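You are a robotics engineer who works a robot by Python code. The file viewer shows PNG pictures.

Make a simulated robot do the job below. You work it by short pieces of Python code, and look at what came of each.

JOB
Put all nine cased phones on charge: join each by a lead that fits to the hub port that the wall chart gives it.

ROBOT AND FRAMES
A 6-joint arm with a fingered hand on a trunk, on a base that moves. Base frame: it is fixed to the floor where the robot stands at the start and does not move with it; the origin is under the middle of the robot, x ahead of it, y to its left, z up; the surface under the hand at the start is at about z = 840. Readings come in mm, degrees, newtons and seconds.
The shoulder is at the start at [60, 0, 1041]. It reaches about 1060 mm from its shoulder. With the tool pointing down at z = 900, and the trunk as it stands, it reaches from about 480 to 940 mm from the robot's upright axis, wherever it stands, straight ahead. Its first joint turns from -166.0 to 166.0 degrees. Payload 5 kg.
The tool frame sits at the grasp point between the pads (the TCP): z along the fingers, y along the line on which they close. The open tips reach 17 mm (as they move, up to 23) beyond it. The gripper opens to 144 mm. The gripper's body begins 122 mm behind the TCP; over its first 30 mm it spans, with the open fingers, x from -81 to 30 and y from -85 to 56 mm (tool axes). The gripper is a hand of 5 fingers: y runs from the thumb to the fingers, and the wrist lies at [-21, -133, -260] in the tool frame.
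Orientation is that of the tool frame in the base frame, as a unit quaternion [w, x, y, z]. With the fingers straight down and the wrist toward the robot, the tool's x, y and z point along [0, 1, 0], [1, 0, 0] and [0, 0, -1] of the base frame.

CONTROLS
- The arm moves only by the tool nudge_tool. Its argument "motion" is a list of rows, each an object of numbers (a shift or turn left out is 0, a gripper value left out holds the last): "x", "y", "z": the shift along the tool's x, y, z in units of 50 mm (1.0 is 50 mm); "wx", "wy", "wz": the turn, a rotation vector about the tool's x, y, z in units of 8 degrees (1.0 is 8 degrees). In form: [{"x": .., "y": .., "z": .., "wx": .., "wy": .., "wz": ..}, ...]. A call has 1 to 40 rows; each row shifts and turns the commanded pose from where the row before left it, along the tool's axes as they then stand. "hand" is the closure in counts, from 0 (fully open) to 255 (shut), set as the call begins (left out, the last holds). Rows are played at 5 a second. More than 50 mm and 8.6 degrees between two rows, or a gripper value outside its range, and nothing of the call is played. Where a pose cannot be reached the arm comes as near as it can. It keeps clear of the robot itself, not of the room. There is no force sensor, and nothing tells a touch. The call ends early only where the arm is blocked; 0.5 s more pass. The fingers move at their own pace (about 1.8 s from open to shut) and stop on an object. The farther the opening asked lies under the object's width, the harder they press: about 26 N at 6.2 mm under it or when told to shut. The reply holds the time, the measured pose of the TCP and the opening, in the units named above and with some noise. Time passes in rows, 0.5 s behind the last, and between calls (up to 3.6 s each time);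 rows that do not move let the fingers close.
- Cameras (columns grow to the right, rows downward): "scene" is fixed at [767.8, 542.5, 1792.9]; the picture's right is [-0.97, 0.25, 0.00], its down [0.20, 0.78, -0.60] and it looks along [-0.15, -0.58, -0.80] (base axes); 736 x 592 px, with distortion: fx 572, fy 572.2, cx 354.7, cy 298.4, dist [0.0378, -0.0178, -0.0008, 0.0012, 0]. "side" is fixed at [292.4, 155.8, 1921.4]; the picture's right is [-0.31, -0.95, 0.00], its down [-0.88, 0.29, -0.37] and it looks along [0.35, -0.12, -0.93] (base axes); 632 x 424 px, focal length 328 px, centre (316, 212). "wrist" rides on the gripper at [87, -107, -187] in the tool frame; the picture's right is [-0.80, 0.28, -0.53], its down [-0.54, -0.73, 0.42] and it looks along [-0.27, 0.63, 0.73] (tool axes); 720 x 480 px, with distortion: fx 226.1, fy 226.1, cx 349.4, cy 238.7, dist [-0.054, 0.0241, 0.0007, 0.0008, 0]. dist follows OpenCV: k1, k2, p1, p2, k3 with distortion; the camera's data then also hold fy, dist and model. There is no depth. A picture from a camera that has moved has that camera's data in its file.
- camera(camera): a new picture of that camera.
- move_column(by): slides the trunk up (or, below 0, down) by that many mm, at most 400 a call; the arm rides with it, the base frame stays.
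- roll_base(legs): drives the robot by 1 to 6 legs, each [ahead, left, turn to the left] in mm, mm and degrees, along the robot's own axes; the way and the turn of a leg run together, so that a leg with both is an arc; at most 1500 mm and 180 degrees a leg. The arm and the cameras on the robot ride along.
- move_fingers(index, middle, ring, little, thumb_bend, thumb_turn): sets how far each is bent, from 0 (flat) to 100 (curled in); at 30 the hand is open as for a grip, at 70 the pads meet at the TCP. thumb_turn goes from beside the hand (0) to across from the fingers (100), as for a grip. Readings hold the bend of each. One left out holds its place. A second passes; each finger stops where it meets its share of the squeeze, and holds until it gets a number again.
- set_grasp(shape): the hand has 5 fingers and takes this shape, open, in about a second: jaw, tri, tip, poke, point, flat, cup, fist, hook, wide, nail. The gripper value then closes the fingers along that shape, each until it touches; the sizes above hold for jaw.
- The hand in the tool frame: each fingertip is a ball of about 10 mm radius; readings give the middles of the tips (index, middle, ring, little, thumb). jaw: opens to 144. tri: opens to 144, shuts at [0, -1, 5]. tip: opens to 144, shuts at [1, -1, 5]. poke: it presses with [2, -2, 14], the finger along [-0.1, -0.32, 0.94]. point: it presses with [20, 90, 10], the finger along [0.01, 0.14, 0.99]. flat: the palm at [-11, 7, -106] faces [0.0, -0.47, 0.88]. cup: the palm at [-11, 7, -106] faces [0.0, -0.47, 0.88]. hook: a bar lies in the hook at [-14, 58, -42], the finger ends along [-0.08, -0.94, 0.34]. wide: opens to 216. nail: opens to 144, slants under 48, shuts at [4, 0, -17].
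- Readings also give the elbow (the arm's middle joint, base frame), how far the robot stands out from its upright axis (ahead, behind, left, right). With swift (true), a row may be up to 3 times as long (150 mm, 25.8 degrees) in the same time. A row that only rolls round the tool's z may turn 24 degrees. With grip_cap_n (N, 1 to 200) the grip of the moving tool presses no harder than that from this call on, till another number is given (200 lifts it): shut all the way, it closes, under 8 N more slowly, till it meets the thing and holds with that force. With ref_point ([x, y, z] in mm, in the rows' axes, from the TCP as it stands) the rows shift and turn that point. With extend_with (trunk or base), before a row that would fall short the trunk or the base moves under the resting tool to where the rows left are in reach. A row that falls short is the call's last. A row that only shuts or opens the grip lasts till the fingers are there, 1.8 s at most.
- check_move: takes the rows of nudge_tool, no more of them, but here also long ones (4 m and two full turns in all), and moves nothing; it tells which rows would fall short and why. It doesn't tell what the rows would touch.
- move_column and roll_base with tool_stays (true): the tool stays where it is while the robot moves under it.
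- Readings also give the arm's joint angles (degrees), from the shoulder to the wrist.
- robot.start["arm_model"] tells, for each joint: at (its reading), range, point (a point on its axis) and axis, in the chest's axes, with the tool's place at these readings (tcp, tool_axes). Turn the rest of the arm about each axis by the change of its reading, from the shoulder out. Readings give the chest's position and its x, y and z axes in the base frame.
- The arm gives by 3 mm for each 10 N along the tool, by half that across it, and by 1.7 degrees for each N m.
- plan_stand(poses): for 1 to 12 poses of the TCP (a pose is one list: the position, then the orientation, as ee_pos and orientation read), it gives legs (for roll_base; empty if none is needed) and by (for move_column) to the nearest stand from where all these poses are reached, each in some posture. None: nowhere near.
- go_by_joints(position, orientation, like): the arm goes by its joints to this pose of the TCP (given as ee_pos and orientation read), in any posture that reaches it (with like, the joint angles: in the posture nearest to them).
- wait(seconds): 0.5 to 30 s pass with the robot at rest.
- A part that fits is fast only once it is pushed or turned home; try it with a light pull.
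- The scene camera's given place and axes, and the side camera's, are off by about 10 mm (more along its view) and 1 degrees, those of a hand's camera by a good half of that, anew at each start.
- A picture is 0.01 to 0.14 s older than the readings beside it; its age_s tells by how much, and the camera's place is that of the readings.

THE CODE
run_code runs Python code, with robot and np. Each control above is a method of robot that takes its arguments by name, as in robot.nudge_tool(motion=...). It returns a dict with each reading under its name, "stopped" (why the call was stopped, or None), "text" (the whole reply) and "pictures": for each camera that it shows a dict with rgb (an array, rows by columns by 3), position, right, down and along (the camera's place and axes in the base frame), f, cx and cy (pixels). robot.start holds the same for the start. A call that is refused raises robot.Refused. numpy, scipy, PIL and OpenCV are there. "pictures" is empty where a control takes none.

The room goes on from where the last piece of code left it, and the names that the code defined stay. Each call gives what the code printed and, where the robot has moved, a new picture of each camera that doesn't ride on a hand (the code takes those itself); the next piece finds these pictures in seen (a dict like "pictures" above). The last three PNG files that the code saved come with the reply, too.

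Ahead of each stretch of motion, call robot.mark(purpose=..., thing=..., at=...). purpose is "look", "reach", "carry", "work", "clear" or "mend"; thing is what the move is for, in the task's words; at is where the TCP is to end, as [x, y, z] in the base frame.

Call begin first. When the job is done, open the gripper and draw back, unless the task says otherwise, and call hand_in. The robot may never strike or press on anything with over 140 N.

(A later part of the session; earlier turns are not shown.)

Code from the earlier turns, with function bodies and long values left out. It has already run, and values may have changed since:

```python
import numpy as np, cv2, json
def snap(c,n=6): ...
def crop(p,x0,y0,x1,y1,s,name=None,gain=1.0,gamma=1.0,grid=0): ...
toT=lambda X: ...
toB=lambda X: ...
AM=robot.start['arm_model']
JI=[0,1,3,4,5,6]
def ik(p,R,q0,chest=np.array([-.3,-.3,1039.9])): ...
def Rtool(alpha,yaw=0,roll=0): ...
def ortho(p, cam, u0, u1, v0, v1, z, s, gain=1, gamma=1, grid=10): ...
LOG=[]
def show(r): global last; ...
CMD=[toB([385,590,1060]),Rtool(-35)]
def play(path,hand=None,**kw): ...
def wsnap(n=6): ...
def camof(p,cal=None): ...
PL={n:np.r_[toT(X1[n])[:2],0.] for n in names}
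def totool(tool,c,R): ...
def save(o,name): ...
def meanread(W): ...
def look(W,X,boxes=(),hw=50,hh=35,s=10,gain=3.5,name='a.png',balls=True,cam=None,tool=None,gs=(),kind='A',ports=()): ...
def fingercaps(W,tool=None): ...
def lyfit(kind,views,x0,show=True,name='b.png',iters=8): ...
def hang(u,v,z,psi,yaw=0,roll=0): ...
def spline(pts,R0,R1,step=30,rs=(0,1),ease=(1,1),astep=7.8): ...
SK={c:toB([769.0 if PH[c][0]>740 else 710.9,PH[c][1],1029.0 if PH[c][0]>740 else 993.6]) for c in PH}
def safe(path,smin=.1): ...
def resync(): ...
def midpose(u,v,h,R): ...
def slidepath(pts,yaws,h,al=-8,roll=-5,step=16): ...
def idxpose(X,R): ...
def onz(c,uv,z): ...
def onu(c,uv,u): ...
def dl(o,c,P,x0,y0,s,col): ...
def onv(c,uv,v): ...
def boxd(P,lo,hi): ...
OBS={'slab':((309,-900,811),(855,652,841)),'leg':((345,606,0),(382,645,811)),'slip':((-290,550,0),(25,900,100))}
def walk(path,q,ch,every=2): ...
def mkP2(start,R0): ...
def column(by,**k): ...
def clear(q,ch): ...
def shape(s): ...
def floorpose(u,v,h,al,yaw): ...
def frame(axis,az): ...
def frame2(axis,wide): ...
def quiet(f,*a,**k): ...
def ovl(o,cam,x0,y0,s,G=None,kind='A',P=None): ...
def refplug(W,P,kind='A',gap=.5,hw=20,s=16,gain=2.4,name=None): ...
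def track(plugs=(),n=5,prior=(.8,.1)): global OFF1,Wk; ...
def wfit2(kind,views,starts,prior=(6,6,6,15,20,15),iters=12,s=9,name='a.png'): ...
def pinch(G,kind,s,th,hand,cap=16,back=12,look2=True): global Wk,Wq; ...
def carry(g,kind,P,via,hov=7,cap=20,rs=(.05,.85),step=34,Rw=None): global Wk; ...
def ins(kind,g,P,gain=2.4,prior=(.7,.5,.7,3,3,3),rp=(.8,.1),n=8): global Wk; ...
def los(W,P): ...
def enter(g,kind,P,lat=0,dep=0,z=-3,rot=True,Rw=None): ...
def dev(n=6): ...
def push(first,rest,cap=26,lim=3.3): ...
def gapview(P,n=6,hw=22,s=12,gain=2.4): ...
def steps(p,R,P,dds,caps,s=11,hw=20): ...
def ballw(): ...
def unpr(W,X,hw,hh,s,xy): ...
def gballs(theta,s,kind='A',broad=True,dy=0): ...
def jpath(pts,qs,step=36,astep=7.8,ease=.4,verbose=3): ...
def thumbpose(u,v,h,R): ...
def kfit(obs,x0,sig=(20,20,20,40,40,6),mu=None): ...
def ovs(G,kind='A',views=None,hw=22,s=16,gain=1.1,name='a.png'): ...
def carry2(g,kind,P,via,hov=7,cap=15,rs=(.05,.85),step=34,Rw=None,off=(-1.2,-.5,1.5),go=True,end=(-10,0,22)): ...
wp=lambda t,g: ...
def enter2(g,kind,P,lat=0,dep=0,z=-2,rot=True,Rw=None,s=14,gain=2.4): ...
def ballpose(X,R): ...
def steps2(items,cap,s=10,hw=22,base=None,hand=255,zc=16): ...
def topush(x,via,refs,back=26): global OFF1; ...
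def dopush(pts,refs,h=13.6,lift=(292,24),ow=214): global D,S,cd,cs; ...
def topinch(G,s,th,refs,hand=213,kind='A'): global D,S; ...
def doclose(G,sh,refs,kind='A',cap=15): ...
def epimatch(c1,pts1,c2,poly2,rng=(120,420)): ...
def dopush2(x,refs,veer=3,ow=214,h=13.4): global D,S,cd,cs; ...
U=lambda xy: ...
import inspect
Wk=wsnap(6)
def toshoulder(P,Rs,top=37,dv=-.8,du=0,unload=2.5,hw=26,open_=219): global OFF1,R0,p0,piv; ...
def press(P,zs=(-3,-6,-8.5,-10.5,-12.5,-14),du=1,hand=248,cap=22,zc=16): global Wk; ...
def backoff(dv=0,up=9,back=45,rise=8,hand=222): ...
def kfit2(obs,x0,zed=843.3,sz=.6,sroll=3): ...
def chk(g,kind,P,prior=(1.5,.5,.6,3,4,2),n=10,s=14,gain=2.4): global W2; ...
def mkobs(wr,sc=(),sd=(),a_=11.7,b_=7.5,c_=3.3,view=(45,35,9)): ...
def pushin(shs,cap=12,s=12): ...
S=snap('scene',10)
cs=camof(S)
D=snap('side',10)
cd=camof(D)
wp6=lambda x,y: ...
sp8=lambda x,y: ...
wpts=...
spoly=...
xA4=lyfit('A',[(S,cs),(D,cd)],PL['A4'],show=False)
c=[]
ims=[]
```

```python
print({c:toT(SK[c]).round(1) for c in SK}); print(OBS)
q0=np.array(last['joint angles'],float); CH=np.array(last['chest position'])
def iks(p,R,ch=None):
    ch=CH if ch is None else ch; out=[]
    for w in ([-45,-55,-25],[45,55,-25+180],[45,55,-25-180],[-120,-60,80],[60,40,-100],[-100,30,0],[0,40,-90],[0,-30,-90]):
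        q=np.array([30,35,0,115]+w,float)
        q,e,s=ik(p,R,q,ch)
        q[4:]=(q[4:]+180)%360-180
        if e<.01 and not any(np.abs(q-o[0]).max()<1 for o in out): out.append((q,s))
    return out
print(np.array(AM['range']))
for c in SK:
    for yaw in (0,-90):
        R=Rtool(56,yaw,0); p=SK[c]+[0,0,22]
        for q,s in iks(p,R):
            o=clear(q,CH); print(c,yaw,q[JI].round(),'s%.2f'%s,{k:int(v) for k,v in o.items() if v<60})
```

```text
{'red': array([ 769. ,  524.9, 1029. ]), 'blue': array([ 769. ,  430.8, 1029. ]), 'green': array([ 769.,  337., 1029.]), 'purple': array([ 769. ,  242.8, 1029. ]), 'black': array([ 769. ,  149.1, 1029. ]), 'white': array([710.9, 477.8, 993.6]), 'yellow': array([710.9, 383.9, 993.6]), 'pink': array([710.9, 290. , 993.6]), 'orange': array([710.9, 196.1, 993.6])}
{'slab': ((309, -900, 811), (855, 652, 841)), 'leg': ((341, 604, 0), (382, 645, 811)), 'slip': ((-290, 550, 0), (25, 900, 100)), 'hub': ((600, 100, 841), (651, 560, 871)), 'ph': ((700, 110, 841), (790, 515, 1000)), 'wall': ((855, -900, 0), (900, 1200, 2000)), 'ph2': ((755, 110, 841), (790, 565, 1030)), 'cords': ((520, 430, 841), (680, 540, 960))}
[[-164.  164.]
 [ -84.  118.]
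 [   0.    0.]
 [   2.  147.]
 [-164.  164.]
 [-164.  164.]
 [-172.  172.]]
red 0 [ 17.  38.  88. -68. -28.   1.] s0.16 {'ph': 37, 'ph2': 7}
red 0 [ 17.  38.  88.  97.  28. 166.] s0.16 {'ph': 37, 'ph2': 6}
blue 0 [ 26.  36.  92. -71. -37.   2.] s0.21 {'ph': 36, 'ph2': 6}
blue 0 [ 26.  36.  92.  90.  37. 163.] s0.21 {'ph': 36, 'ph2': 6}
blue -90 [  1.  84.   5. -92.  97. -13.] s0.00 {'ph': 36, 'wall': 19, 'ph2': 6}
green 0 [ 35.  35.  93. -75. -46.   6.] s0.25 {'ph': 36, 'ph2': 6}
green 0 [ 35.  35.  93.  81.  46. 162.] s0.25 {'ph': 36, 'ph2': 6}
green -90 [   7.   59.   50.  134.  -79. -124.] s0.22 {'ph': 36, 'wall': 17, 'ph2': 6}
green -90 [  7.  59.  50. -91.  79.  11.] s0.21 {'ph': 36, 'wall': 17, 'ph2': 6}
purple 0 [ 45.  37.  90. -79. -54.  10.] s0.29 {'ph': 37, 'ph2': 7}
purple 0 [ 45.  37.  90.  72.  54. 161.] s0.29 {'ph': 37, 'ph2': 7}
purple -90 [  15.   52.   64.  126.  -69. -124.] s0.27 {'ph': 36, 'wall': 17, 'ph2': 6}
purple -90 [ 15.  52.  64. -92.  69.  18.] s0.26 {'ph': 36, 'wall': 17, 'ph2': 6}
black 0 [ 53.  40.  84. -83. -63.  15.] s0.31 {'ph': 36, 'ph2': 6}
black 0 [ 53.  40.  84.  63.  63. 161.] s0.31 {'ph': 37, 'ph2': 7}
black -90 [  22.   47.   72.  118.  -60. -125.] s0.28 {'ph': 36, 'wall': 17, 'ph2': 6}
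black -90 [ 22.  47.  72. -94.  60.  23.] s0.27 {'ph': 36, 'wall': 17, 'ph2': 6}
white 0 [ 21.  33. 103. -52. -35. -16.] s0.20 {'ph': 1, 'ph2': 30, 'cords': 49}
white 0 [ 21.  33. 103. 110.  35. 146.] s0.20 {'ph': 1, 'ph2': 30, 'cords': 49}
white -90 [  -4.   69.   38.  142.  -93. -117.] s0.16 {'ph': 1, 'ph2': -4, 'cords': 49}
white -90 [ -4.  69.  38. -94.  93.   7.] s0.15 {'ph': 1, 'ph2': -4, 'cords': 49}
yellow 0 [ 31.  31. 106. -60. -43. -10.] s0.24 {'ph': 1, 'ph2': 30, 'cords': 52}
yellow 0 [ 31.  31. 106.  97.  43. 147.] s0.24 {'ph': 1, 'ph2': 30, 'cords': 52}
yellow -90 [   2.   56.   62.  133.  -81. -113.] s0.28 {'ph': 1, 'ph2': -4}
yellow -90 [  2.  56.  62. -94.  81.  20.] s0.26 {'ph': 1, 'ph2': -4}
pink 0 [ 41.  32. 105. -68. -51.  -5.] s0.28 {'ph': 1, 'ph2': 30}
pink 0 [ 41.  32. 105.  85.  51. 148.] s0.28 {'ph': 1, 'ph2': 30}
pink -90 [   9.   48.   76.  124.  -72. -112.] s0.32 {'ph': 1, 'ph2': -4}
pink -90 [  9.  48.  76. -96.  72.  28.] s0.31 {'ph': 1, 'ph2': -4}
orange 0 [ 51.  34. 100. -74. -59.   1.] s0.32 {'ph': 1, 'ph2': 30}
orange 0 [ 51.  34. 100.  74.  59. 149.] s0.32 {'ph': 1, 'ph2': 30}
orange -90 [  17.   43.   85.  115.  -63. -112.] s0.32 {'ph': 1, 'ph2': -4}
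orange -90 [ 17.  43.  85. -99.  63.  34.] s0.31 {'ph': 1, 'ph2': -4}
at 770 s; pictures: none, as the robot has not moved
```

```python
THING="lead 3's phone plug"
OFF1=np.array([-.7,-.6,.8])
Rq=Rtool(-8,0,-12)
e=midpose(375,428.3,25,Rq)
path=spline([CMD[0],toB([500,400,925]),e[0]+toB([10,0,22]),e[0]],CMD[1],Rq,step=38,rs=(0,.9))
walk(path,last['joint angles'],CH,3)
robot.mark(purpose='reach',thing=THING,at=list(e[0]))
play(safe(path+[path[-1]]),hand=251,grip_cap_n=8)
PL['A4']=xA4
track(n=8)
ft=np.array(Wk['read']['fingertips']); print(toT(Wk['tool'][0]+Wk['tool'][1]@ft[0]),toT(Wk['tool'][0]+Wk['tool'][1]@ft[4]))
Gc=hang(346,427.5,847,0,3,-90)
look(Wk,toB([360,425,847]),boxes=['A4'],hw=45,hh=32,s=10,gain=2.4,tool=Wk['tool'],cam=Wk['camr'],name='b.png',gs=[totool(Wk['tool'],*Gc)],kind='C')
```

```text
0 [576. 384. 921.] [ 31.  30. 128. -39. -55. -28.] e0.00 s0.29 st3 {'slab': 66, 'hub': 41, 'ph': 110, 'cords': -14}
   3 [530. 393. 925.] [ 28.  22. 130. -58. -40.  -9.] e0.00 s0.22 st10 {'slab': 70, 'hub': 74, 'cords': -5}
   6 [469. 408. 922.] [  23.   18.  125. -105.  -35.   46.] e0.00 s0.22 st21 {'slab': 67, 'cords': 16}
   9 [411. 425. 907.] [  19.   23.  118. -126.  -47.   85.] e0.00 s0.32 st9 {'slab': 52, 'cords': 27}
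   12 [379. 431. 878.] [  18.   28.  117. -127.  -50.   91.] e0.00 s0.35 st2 {'slab': 22, 'cords': 44}
   13 [377. 431. 870.] [  18.   28.  117. -126.  -49.   89.] e0.00 s0.34 st1 {'slab': 14, 'cords': 46}
  min {'slab': 14, 'leg': 133, 'slip': 840, 'hub': 41, 'ph': 110, 'wall': 265, 'ph2': 165, 'cords': -14, 'base': 583, 'floor': 873}
   rows 15 jstep 21 smin 0.20 [  18.   18.  116. -128.  -55.  -28.] [ 31.  30. 130. -39. -33.  92.] cam z 963
t 772.9 T [376.027 431.191 871.8  ] alpha -8.0 y [-0.005  0.978 -0.206] w 0.2 stop None q [17.4, 28.0, 0.0, 117.1, -126.4, -49.1, 89.0] chest [50.5, 202.9, 1168.1]
   n 15 cmd [376.863 430.852 869.573] meas-cmd [-0.836  0.339  2.227] rot [ 0.093 -0.067  0.333] tips [2.9, 7.7, 6.4] [0.0, -8.8, 3.5]
resect n 21 0 cost 19/48 d [-0.137 -0.224  0.809  0.027 -0.045 -0.019] tool [376.7   430.666 870.872] -cmd [-0.164 -0.186  1.299] rot [-0.085 -0.021  0.172]
[372.921 436.942 863.456] [376.241 421.334 869.325]
at 773 s; pictures: scene, side, b.png
```

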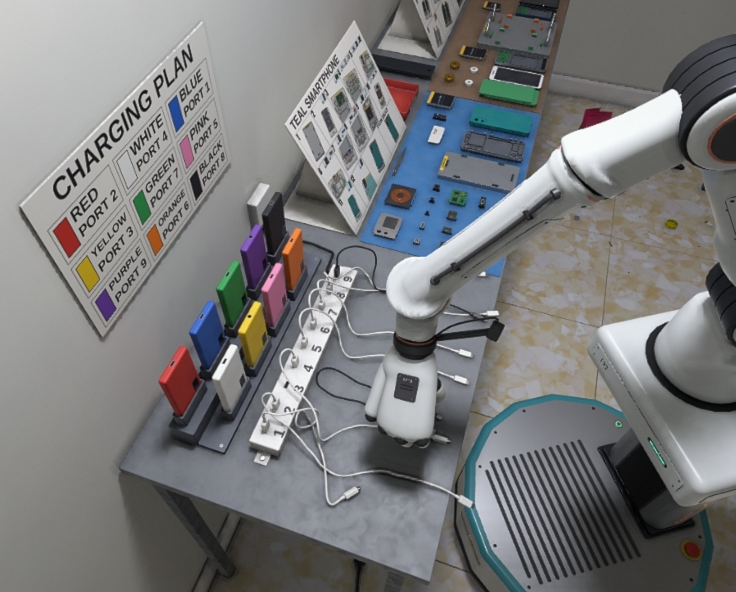

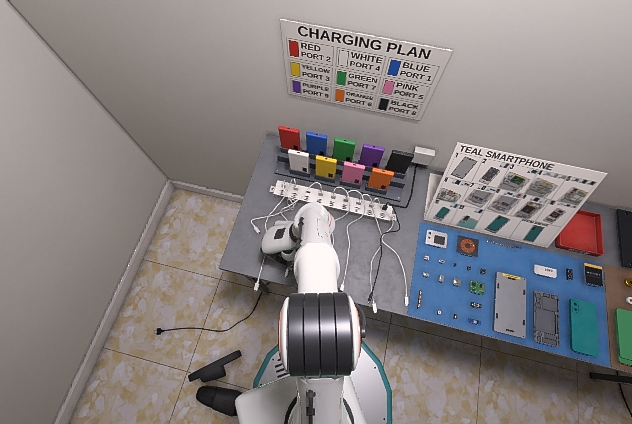

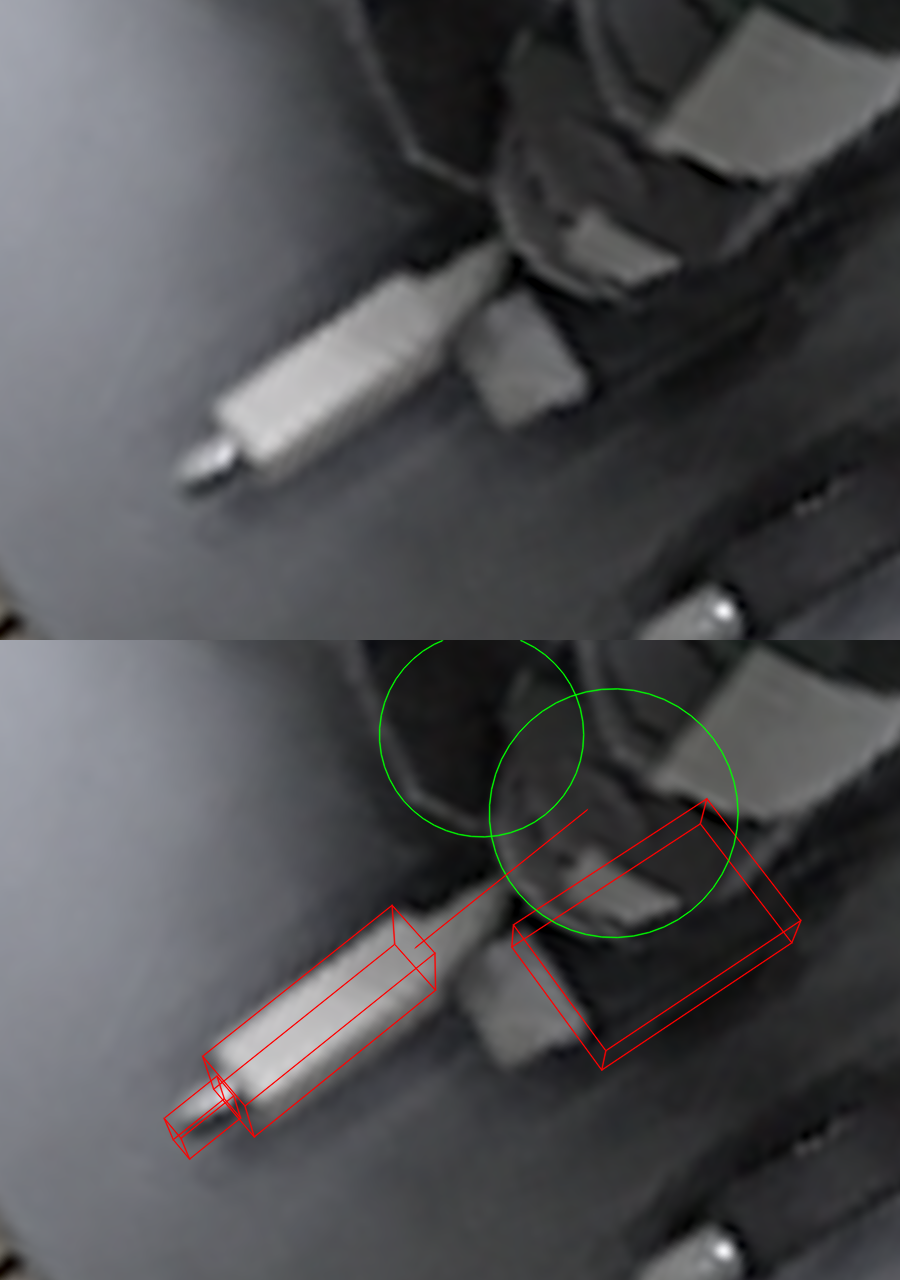

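```python
pts=[(375,428,20,-12),(373,428,17.2,-12),(364,427.8,17,-12),(353,428,16.6,-12),(341,429.5,15.5,-10),(328,432.5,14.5,-8),(316,436,14,-6),(307,438,13.5,-5),(301,439,12.5,-4),(296,439.5,11,-4),(292.5,440,9,-4)]
path=[midpose(u,v,h,Rtool(-8,0,r)) for u,v,h,r in pts]
robot.mark(purpose='work',thing=THING,at=list(path[-1][0]))
play(safe(path),hand=251,grip_cap_n=8)
track(n=8); S=snap('scene',8); cs=camof(S); D=snap('side',8); cd=camof(D)
X=toB([290,440,838]); G=hang(280,440,836,17,0,-90); ovs(G,'C')
look(Wk,X,hw=45,hh=35,s=9,gain=2.2,gs=[totool(Wk['tool'],*G)],tool=Wk['tool'],cam=Wk['camr'],name='b.png',kind='C')
```

```text
rows 11 jstep 5 smin 0.30 [  17.   24.  117. -126.  -49.   66.] [  19.   29.  132. -107.  -46.   88.] cam z 1058
t 775.7 T [293.076 441.977 855.5  ] alpha -8.3 y [-0.003  0.998 -0.068] w 0.2 stop None q [18.2, 23.7, 0.0, 132.2, -107.2, -46.3, 66.2] chest [50.3, 203.0, 1168.1]
   n 11 cmd [293.827 441.51  853.304] meas-cmd [-0.751  0.467  2.196] rot [0.122 0.309 0.169] tips [1.7, 7.8, 5.4] [-0.6, -7.7, 3.9]
resect n 18 0 cost 5/42 d [-0.024 -0.007 -0.064 -0.018  0.009  0.042] tool [292.715 439.847 855.134] -cmd [-1.111 -1.663  1.83 ] rot [0.127 0.222 0.11 ]
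at 776 s; pictures: scene, side, a.png, b.png
```

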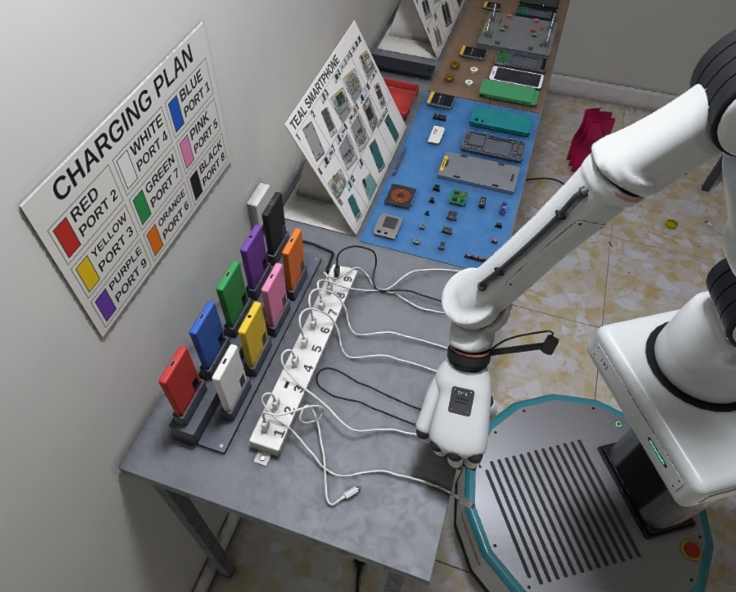

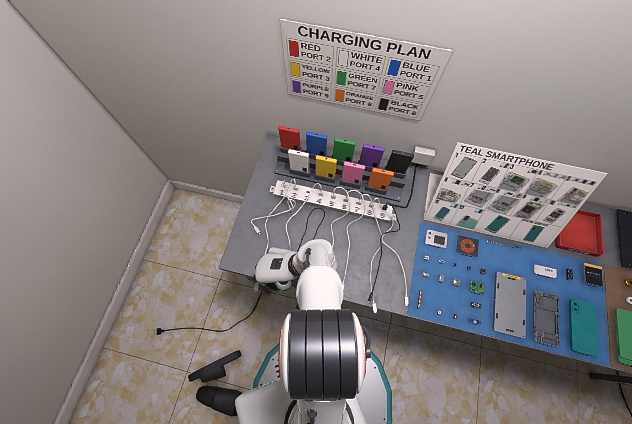

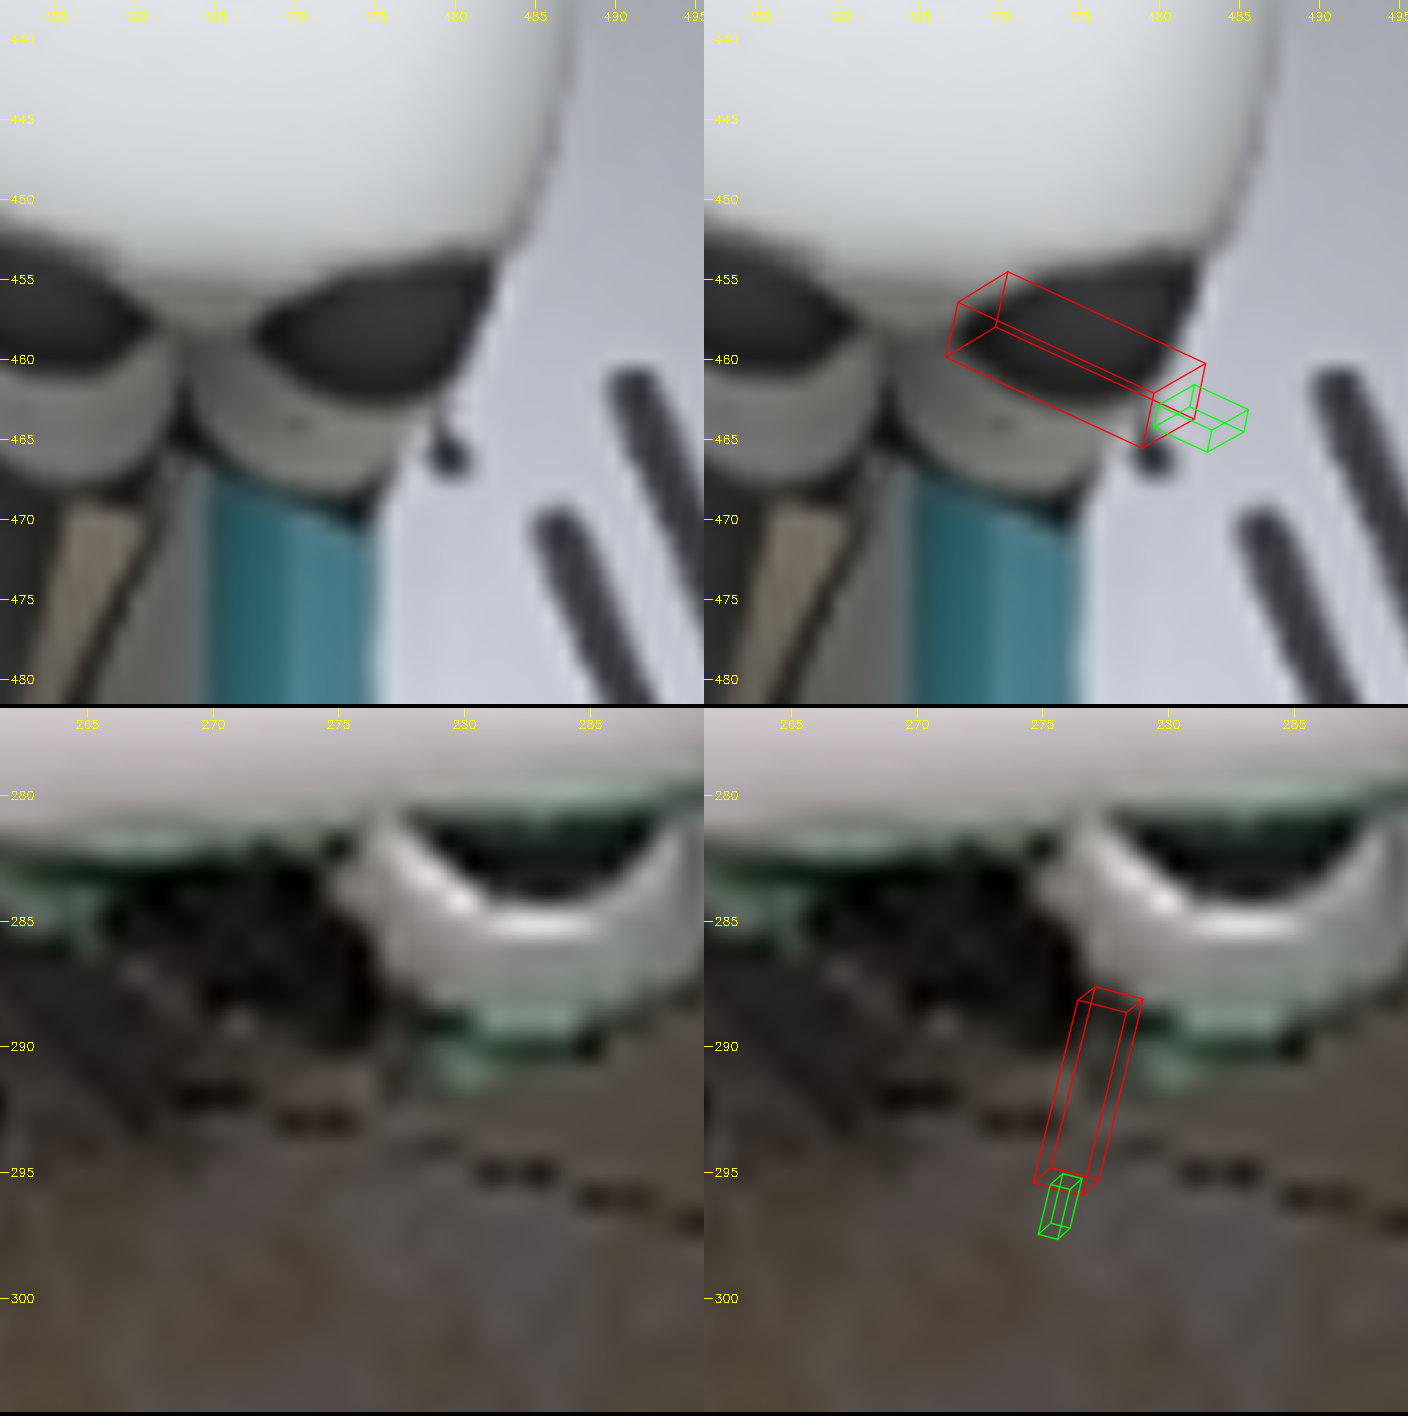

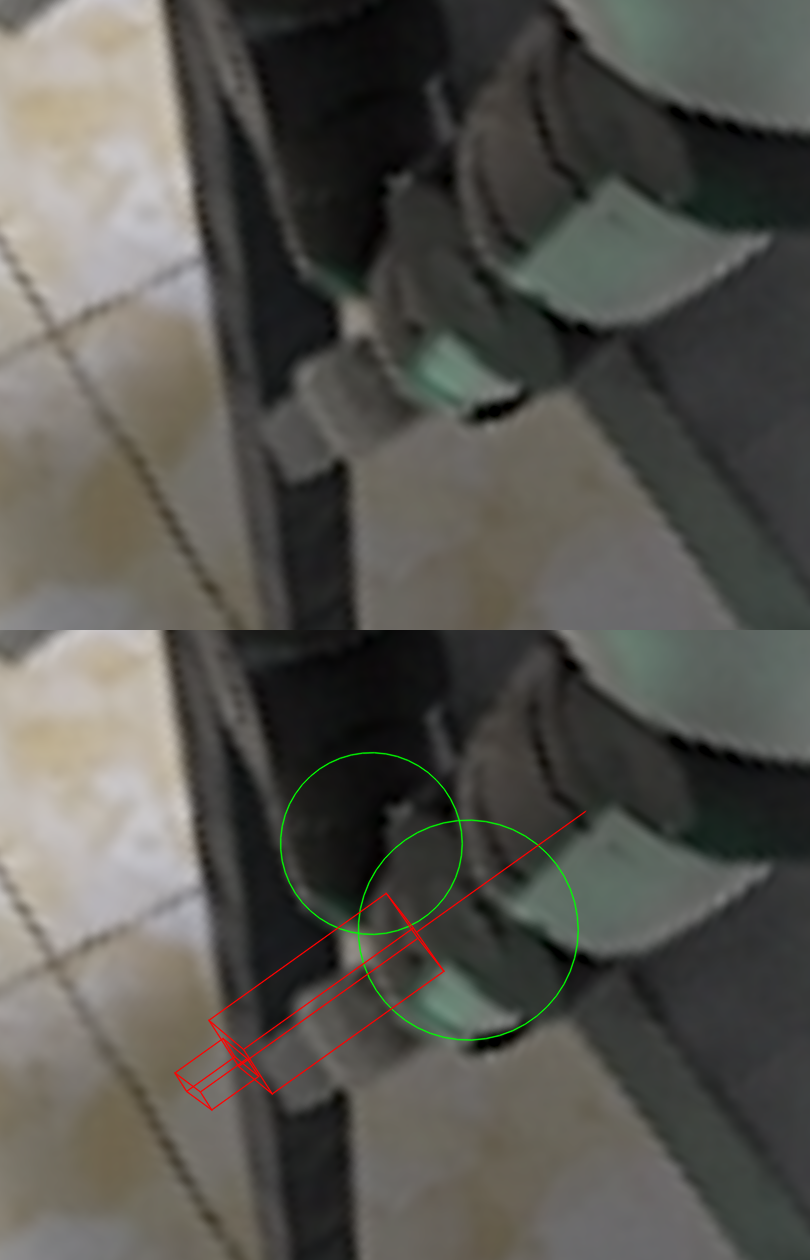

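```python
def liftopen(ve,ow=216,u=304,h=24):
    global S,cs,D,cd
    R1=Rtool(-16,0,0); e=midpose(u,ve,h,R1)
    robot.mark(purpose='reach',thing=THING,at=list(e[0]))
    path=spline([CMD[0],CMD[0]+toB([1.5,0,6]),e[0]],CMD[1],R1,step=10,rs=(.2,1))
    play(safe(path+[path[-1]]),hand=ow)
    track(n=10); S=snap('scene',10); cs=camof(S); D=snap('side',10); cd=camof(D)
liftopen(440)
X=toB([290,440,835]); G=hang(288,440,837,17,0,0); ovs(G,'C')
look(Wk,X,hw=45,hh=35,s=9,gain=2.2,gs=[totool(Wk['tool'],*G)],tool=Wk['tool'],cam=Wk['camr'],name='b.png',kind='C')
```

```text
rows 4 jstep 7 smin 0.31 [  19.   24.  124. -109.  -59.   68.] [  22.   29.  132. -108.  -48.   77.] cam z 1064
t 776.8 T [304.627 440.872 869.8  ] alpha -16.0 y [-0.004  1.     0.002] w 20.4 stop None q [22.0, 28.3, 0.0, 124.6, -109.1, -59.0, 76.7] chest [50.4, 202.9, 1168.1]
   n 4 cmd [306.915 442.663 867.646] meas-cmd [-2.288 -1.791  2.154] rot [ 0.118 -0.026  0.25 ] tips [0.6, 20.5, 5.6] [0.3, -22.7, 3.9]
resect n 17 0 cost 13/40 d [-0.067  0.07  -0.06  -0.05   0.016  0.088] tool [305.996 441.865 870.863] -cmd [-0.919 -0.798  3.217] rot [-0.008 -0.049  0.168]
at 777 s; pictures: scene, side, a.png, b.png
```

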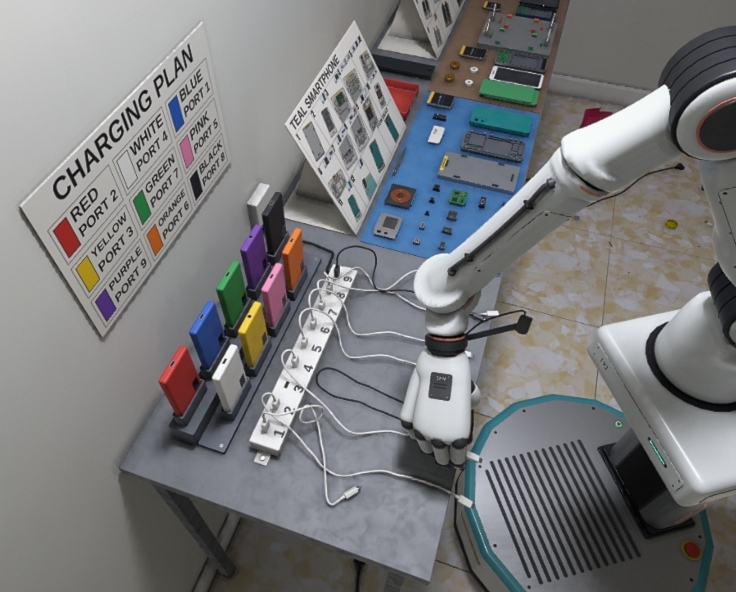

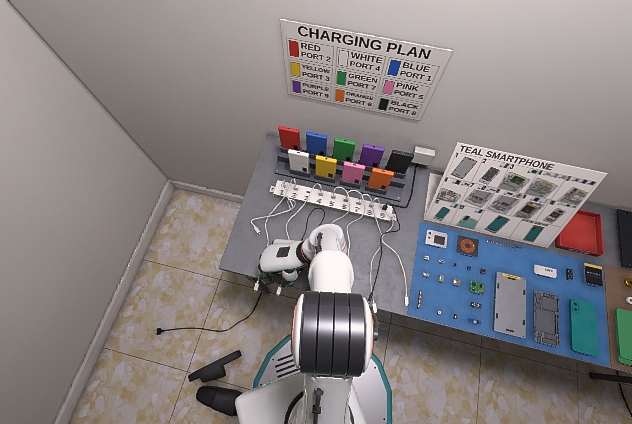

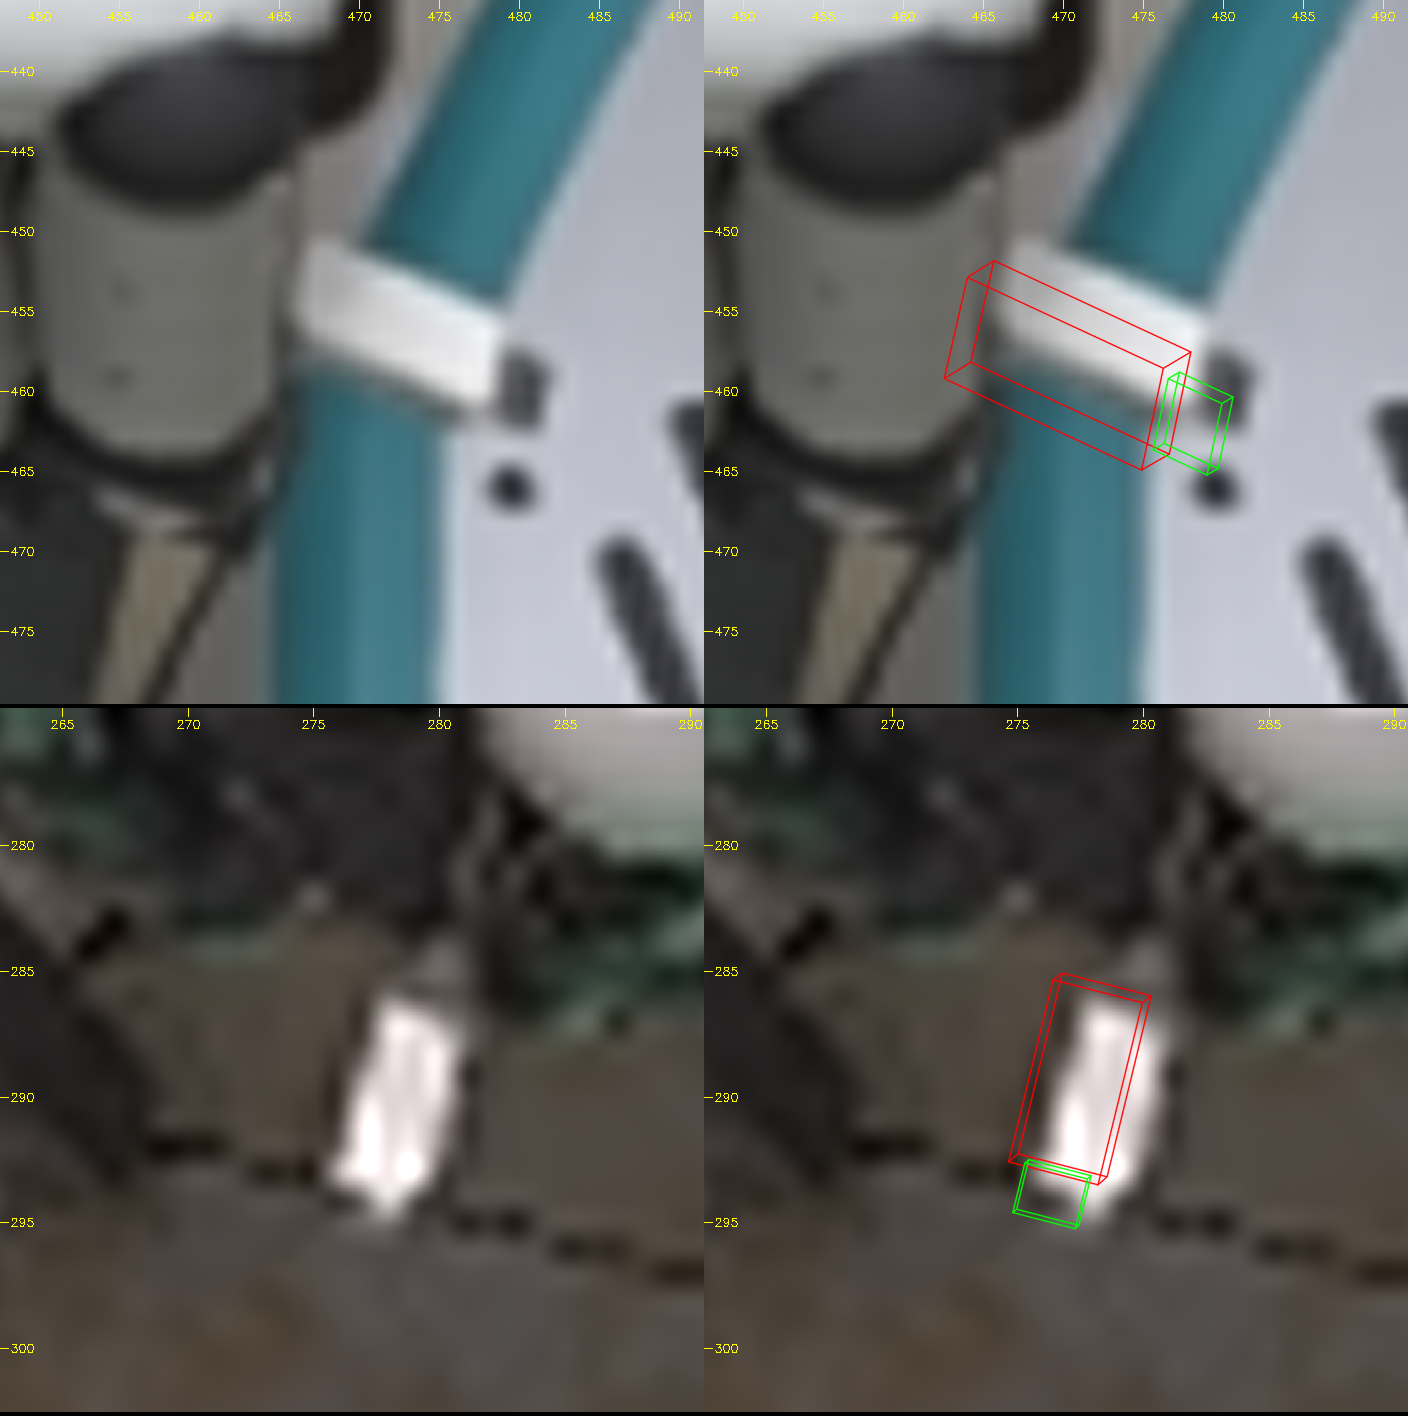

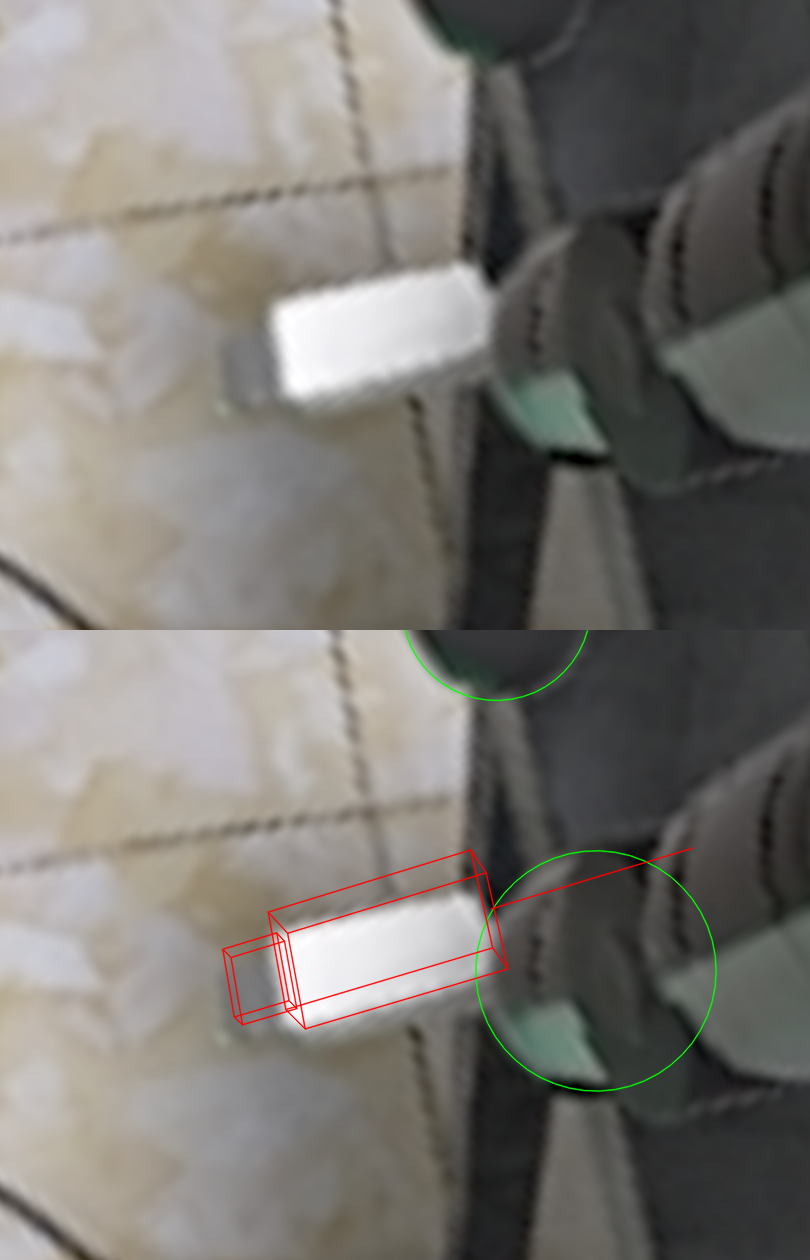

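```python
CK=dict(a_=11.6,b_=5.6,c_=3.05)
obs=mkobs(dict(tl=(270,300),tr=(292,404),cl=(470,263)),dict(tr=(479.06,455.2),tl=(477.9,461.3),cr=(467.4,450.4)),dict(cl=(277.7,286.1),cr=(281.0,287.0),tl=(276.0,293.3),tr=(279.5,293.9)),**CK)
x=kfit2(obs,[286,436,838,14,0,0],zed=843.5,sz=2,sroll=15); G=hang(*x); ovs(G,'C')
look(Wk,X,hw=45,hh=35,s=9,gain=2.2,gs=[totool(Wk['tool'],*G)],tool=Wk['tool'],cam=Wk['camr'],name='b.png',kind='C')
```

```text
kfit [286.9 436.1 838.3  12.7  -2.    6.9] res [-0.6  0.4 -0.7 -0.5  0.5 -0.2 -0.1  0.3 -0.1 -0.2 -0.8 -0.6  0.1 -0.2  0.1 -0.2 -0.3 -0.3 -0.4  0. ] [ 0.5 -0.1]
at 777 s; pictures: a.png, b.png
```

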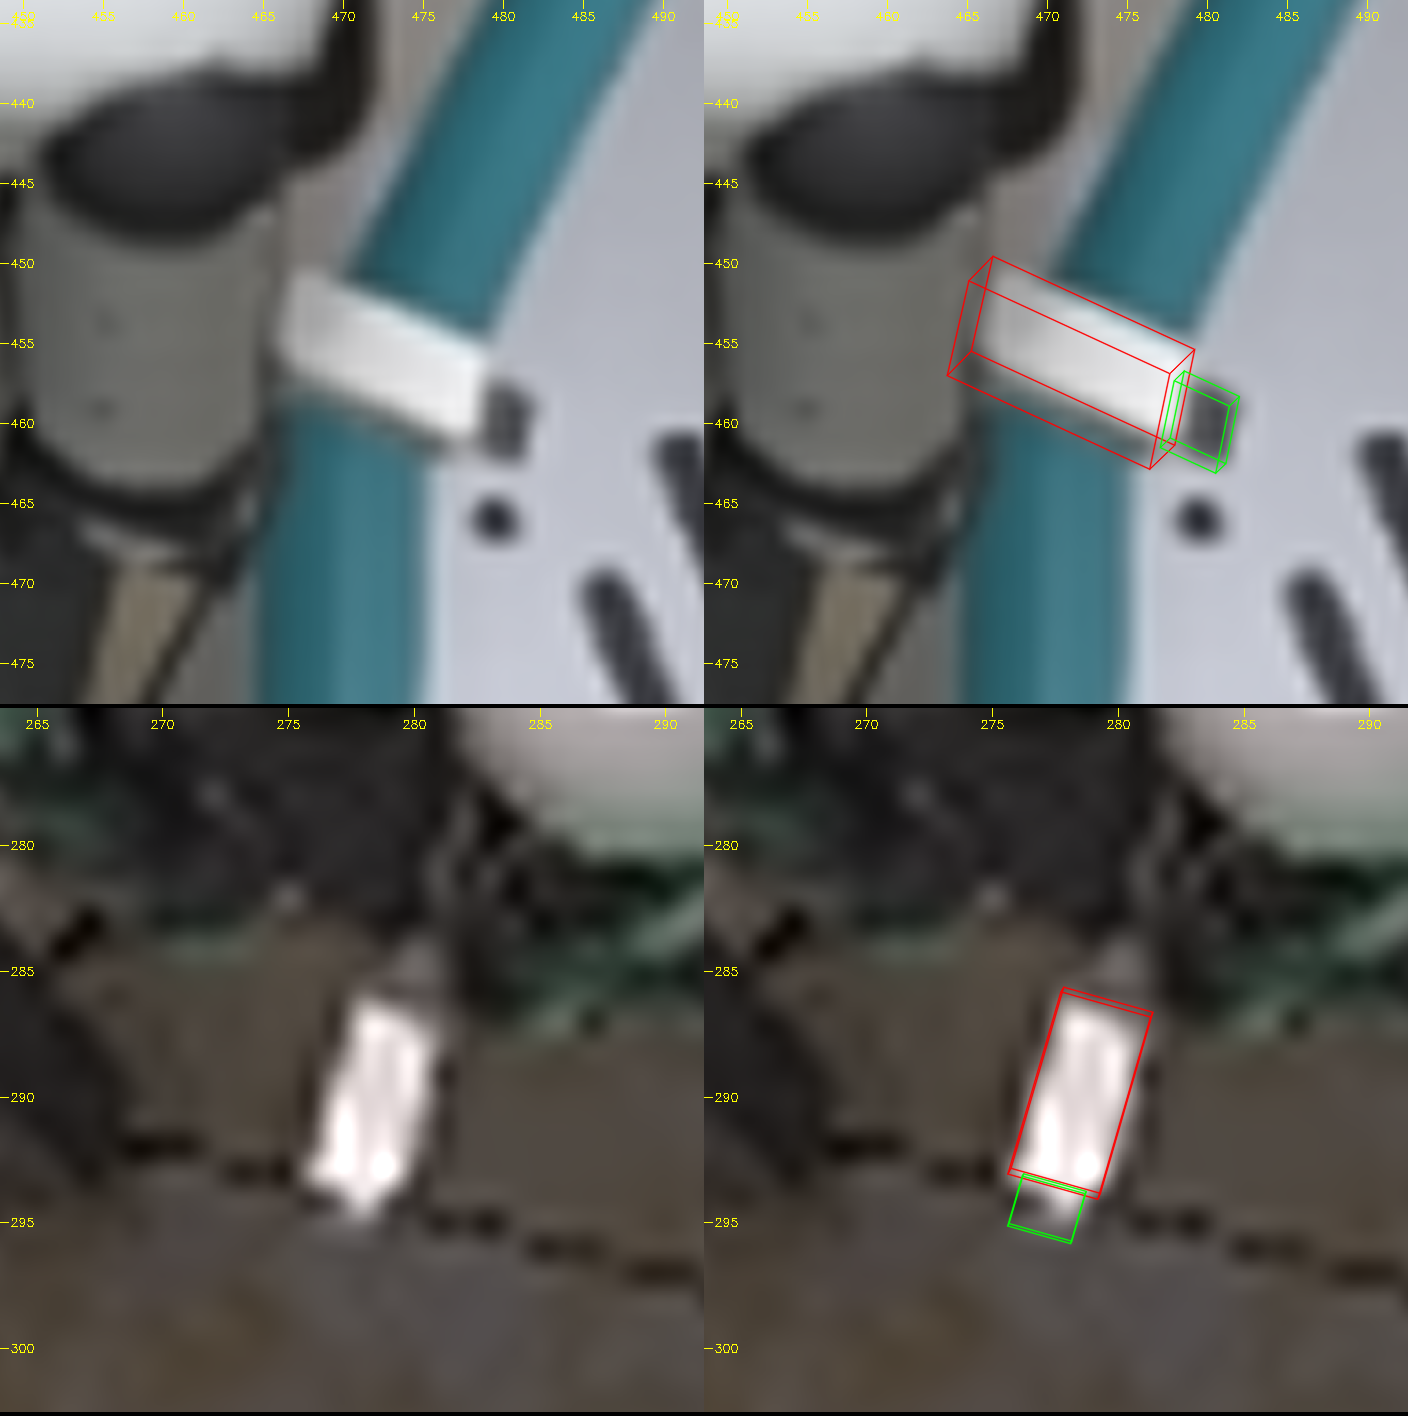

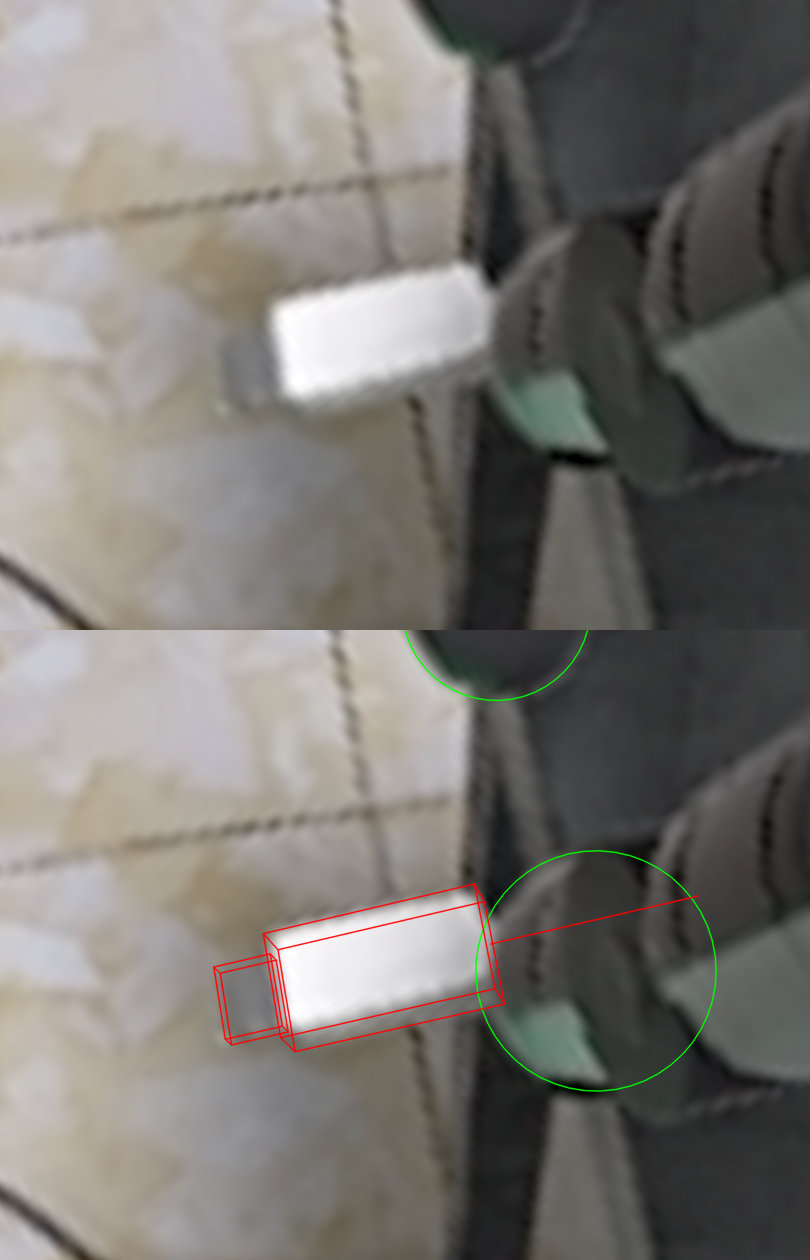

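```python
x[5]=8; G=hang(*x)
OFF1=np.array([-1.2,-.7,2.0])
topinch(G,13.8,52,[],hand=219,kind='C')
```

```text
[292.639 437.148 840.843] [[-0.9  -0.05  0.42]
 [ 0.    0.99  0.14]
 [-0.43  0.12 -0.9 ]]
  min {'slab': 1, 'leg': 126, 'slip': 781, 'hub': 180, 'ph': 218, 'wall': 368, 'ph2': 269, 'cords': 86, 'base': 538, 'floor': 844}
   rows 6 jstep 5 smin 0.39 [  23.   30.  119. -108.  -71.   76.] [  27.   40.  124. -104.  -61.   77.] cam z 1031
t 778.1 T [292.665 436.352 842.7  ] alpha -25.5 y [0.004 0.991 0.136] w 19.1 stop None q [27.1, 39.5, 0.0, 119.0, -103.7, -71.3, 76.0] chest [50.5, 202.7, 1168.1]
   n 6 cmd [292.639 437.148 840.843] meas-cmd [ 0.026 -0.796  1.857] rot [-0.003  0.138  0.061] tips [1.8, 20.8, 5.9] [-0.7, -21.6, 3.6]
resect n 16 0 cost 14/38 d [ 0.04   0.15   0.019 -0.11   0.083  0.053] tool [292.048 435.445 843.834] -cmd [-0.591 -1.703  2.99 ] rot [0.047 0.089 0.026]
ball mid in plug [ 2.6 -0.9  1. ]
at 778 s; pictures: scene, side, b.png, a.png
```

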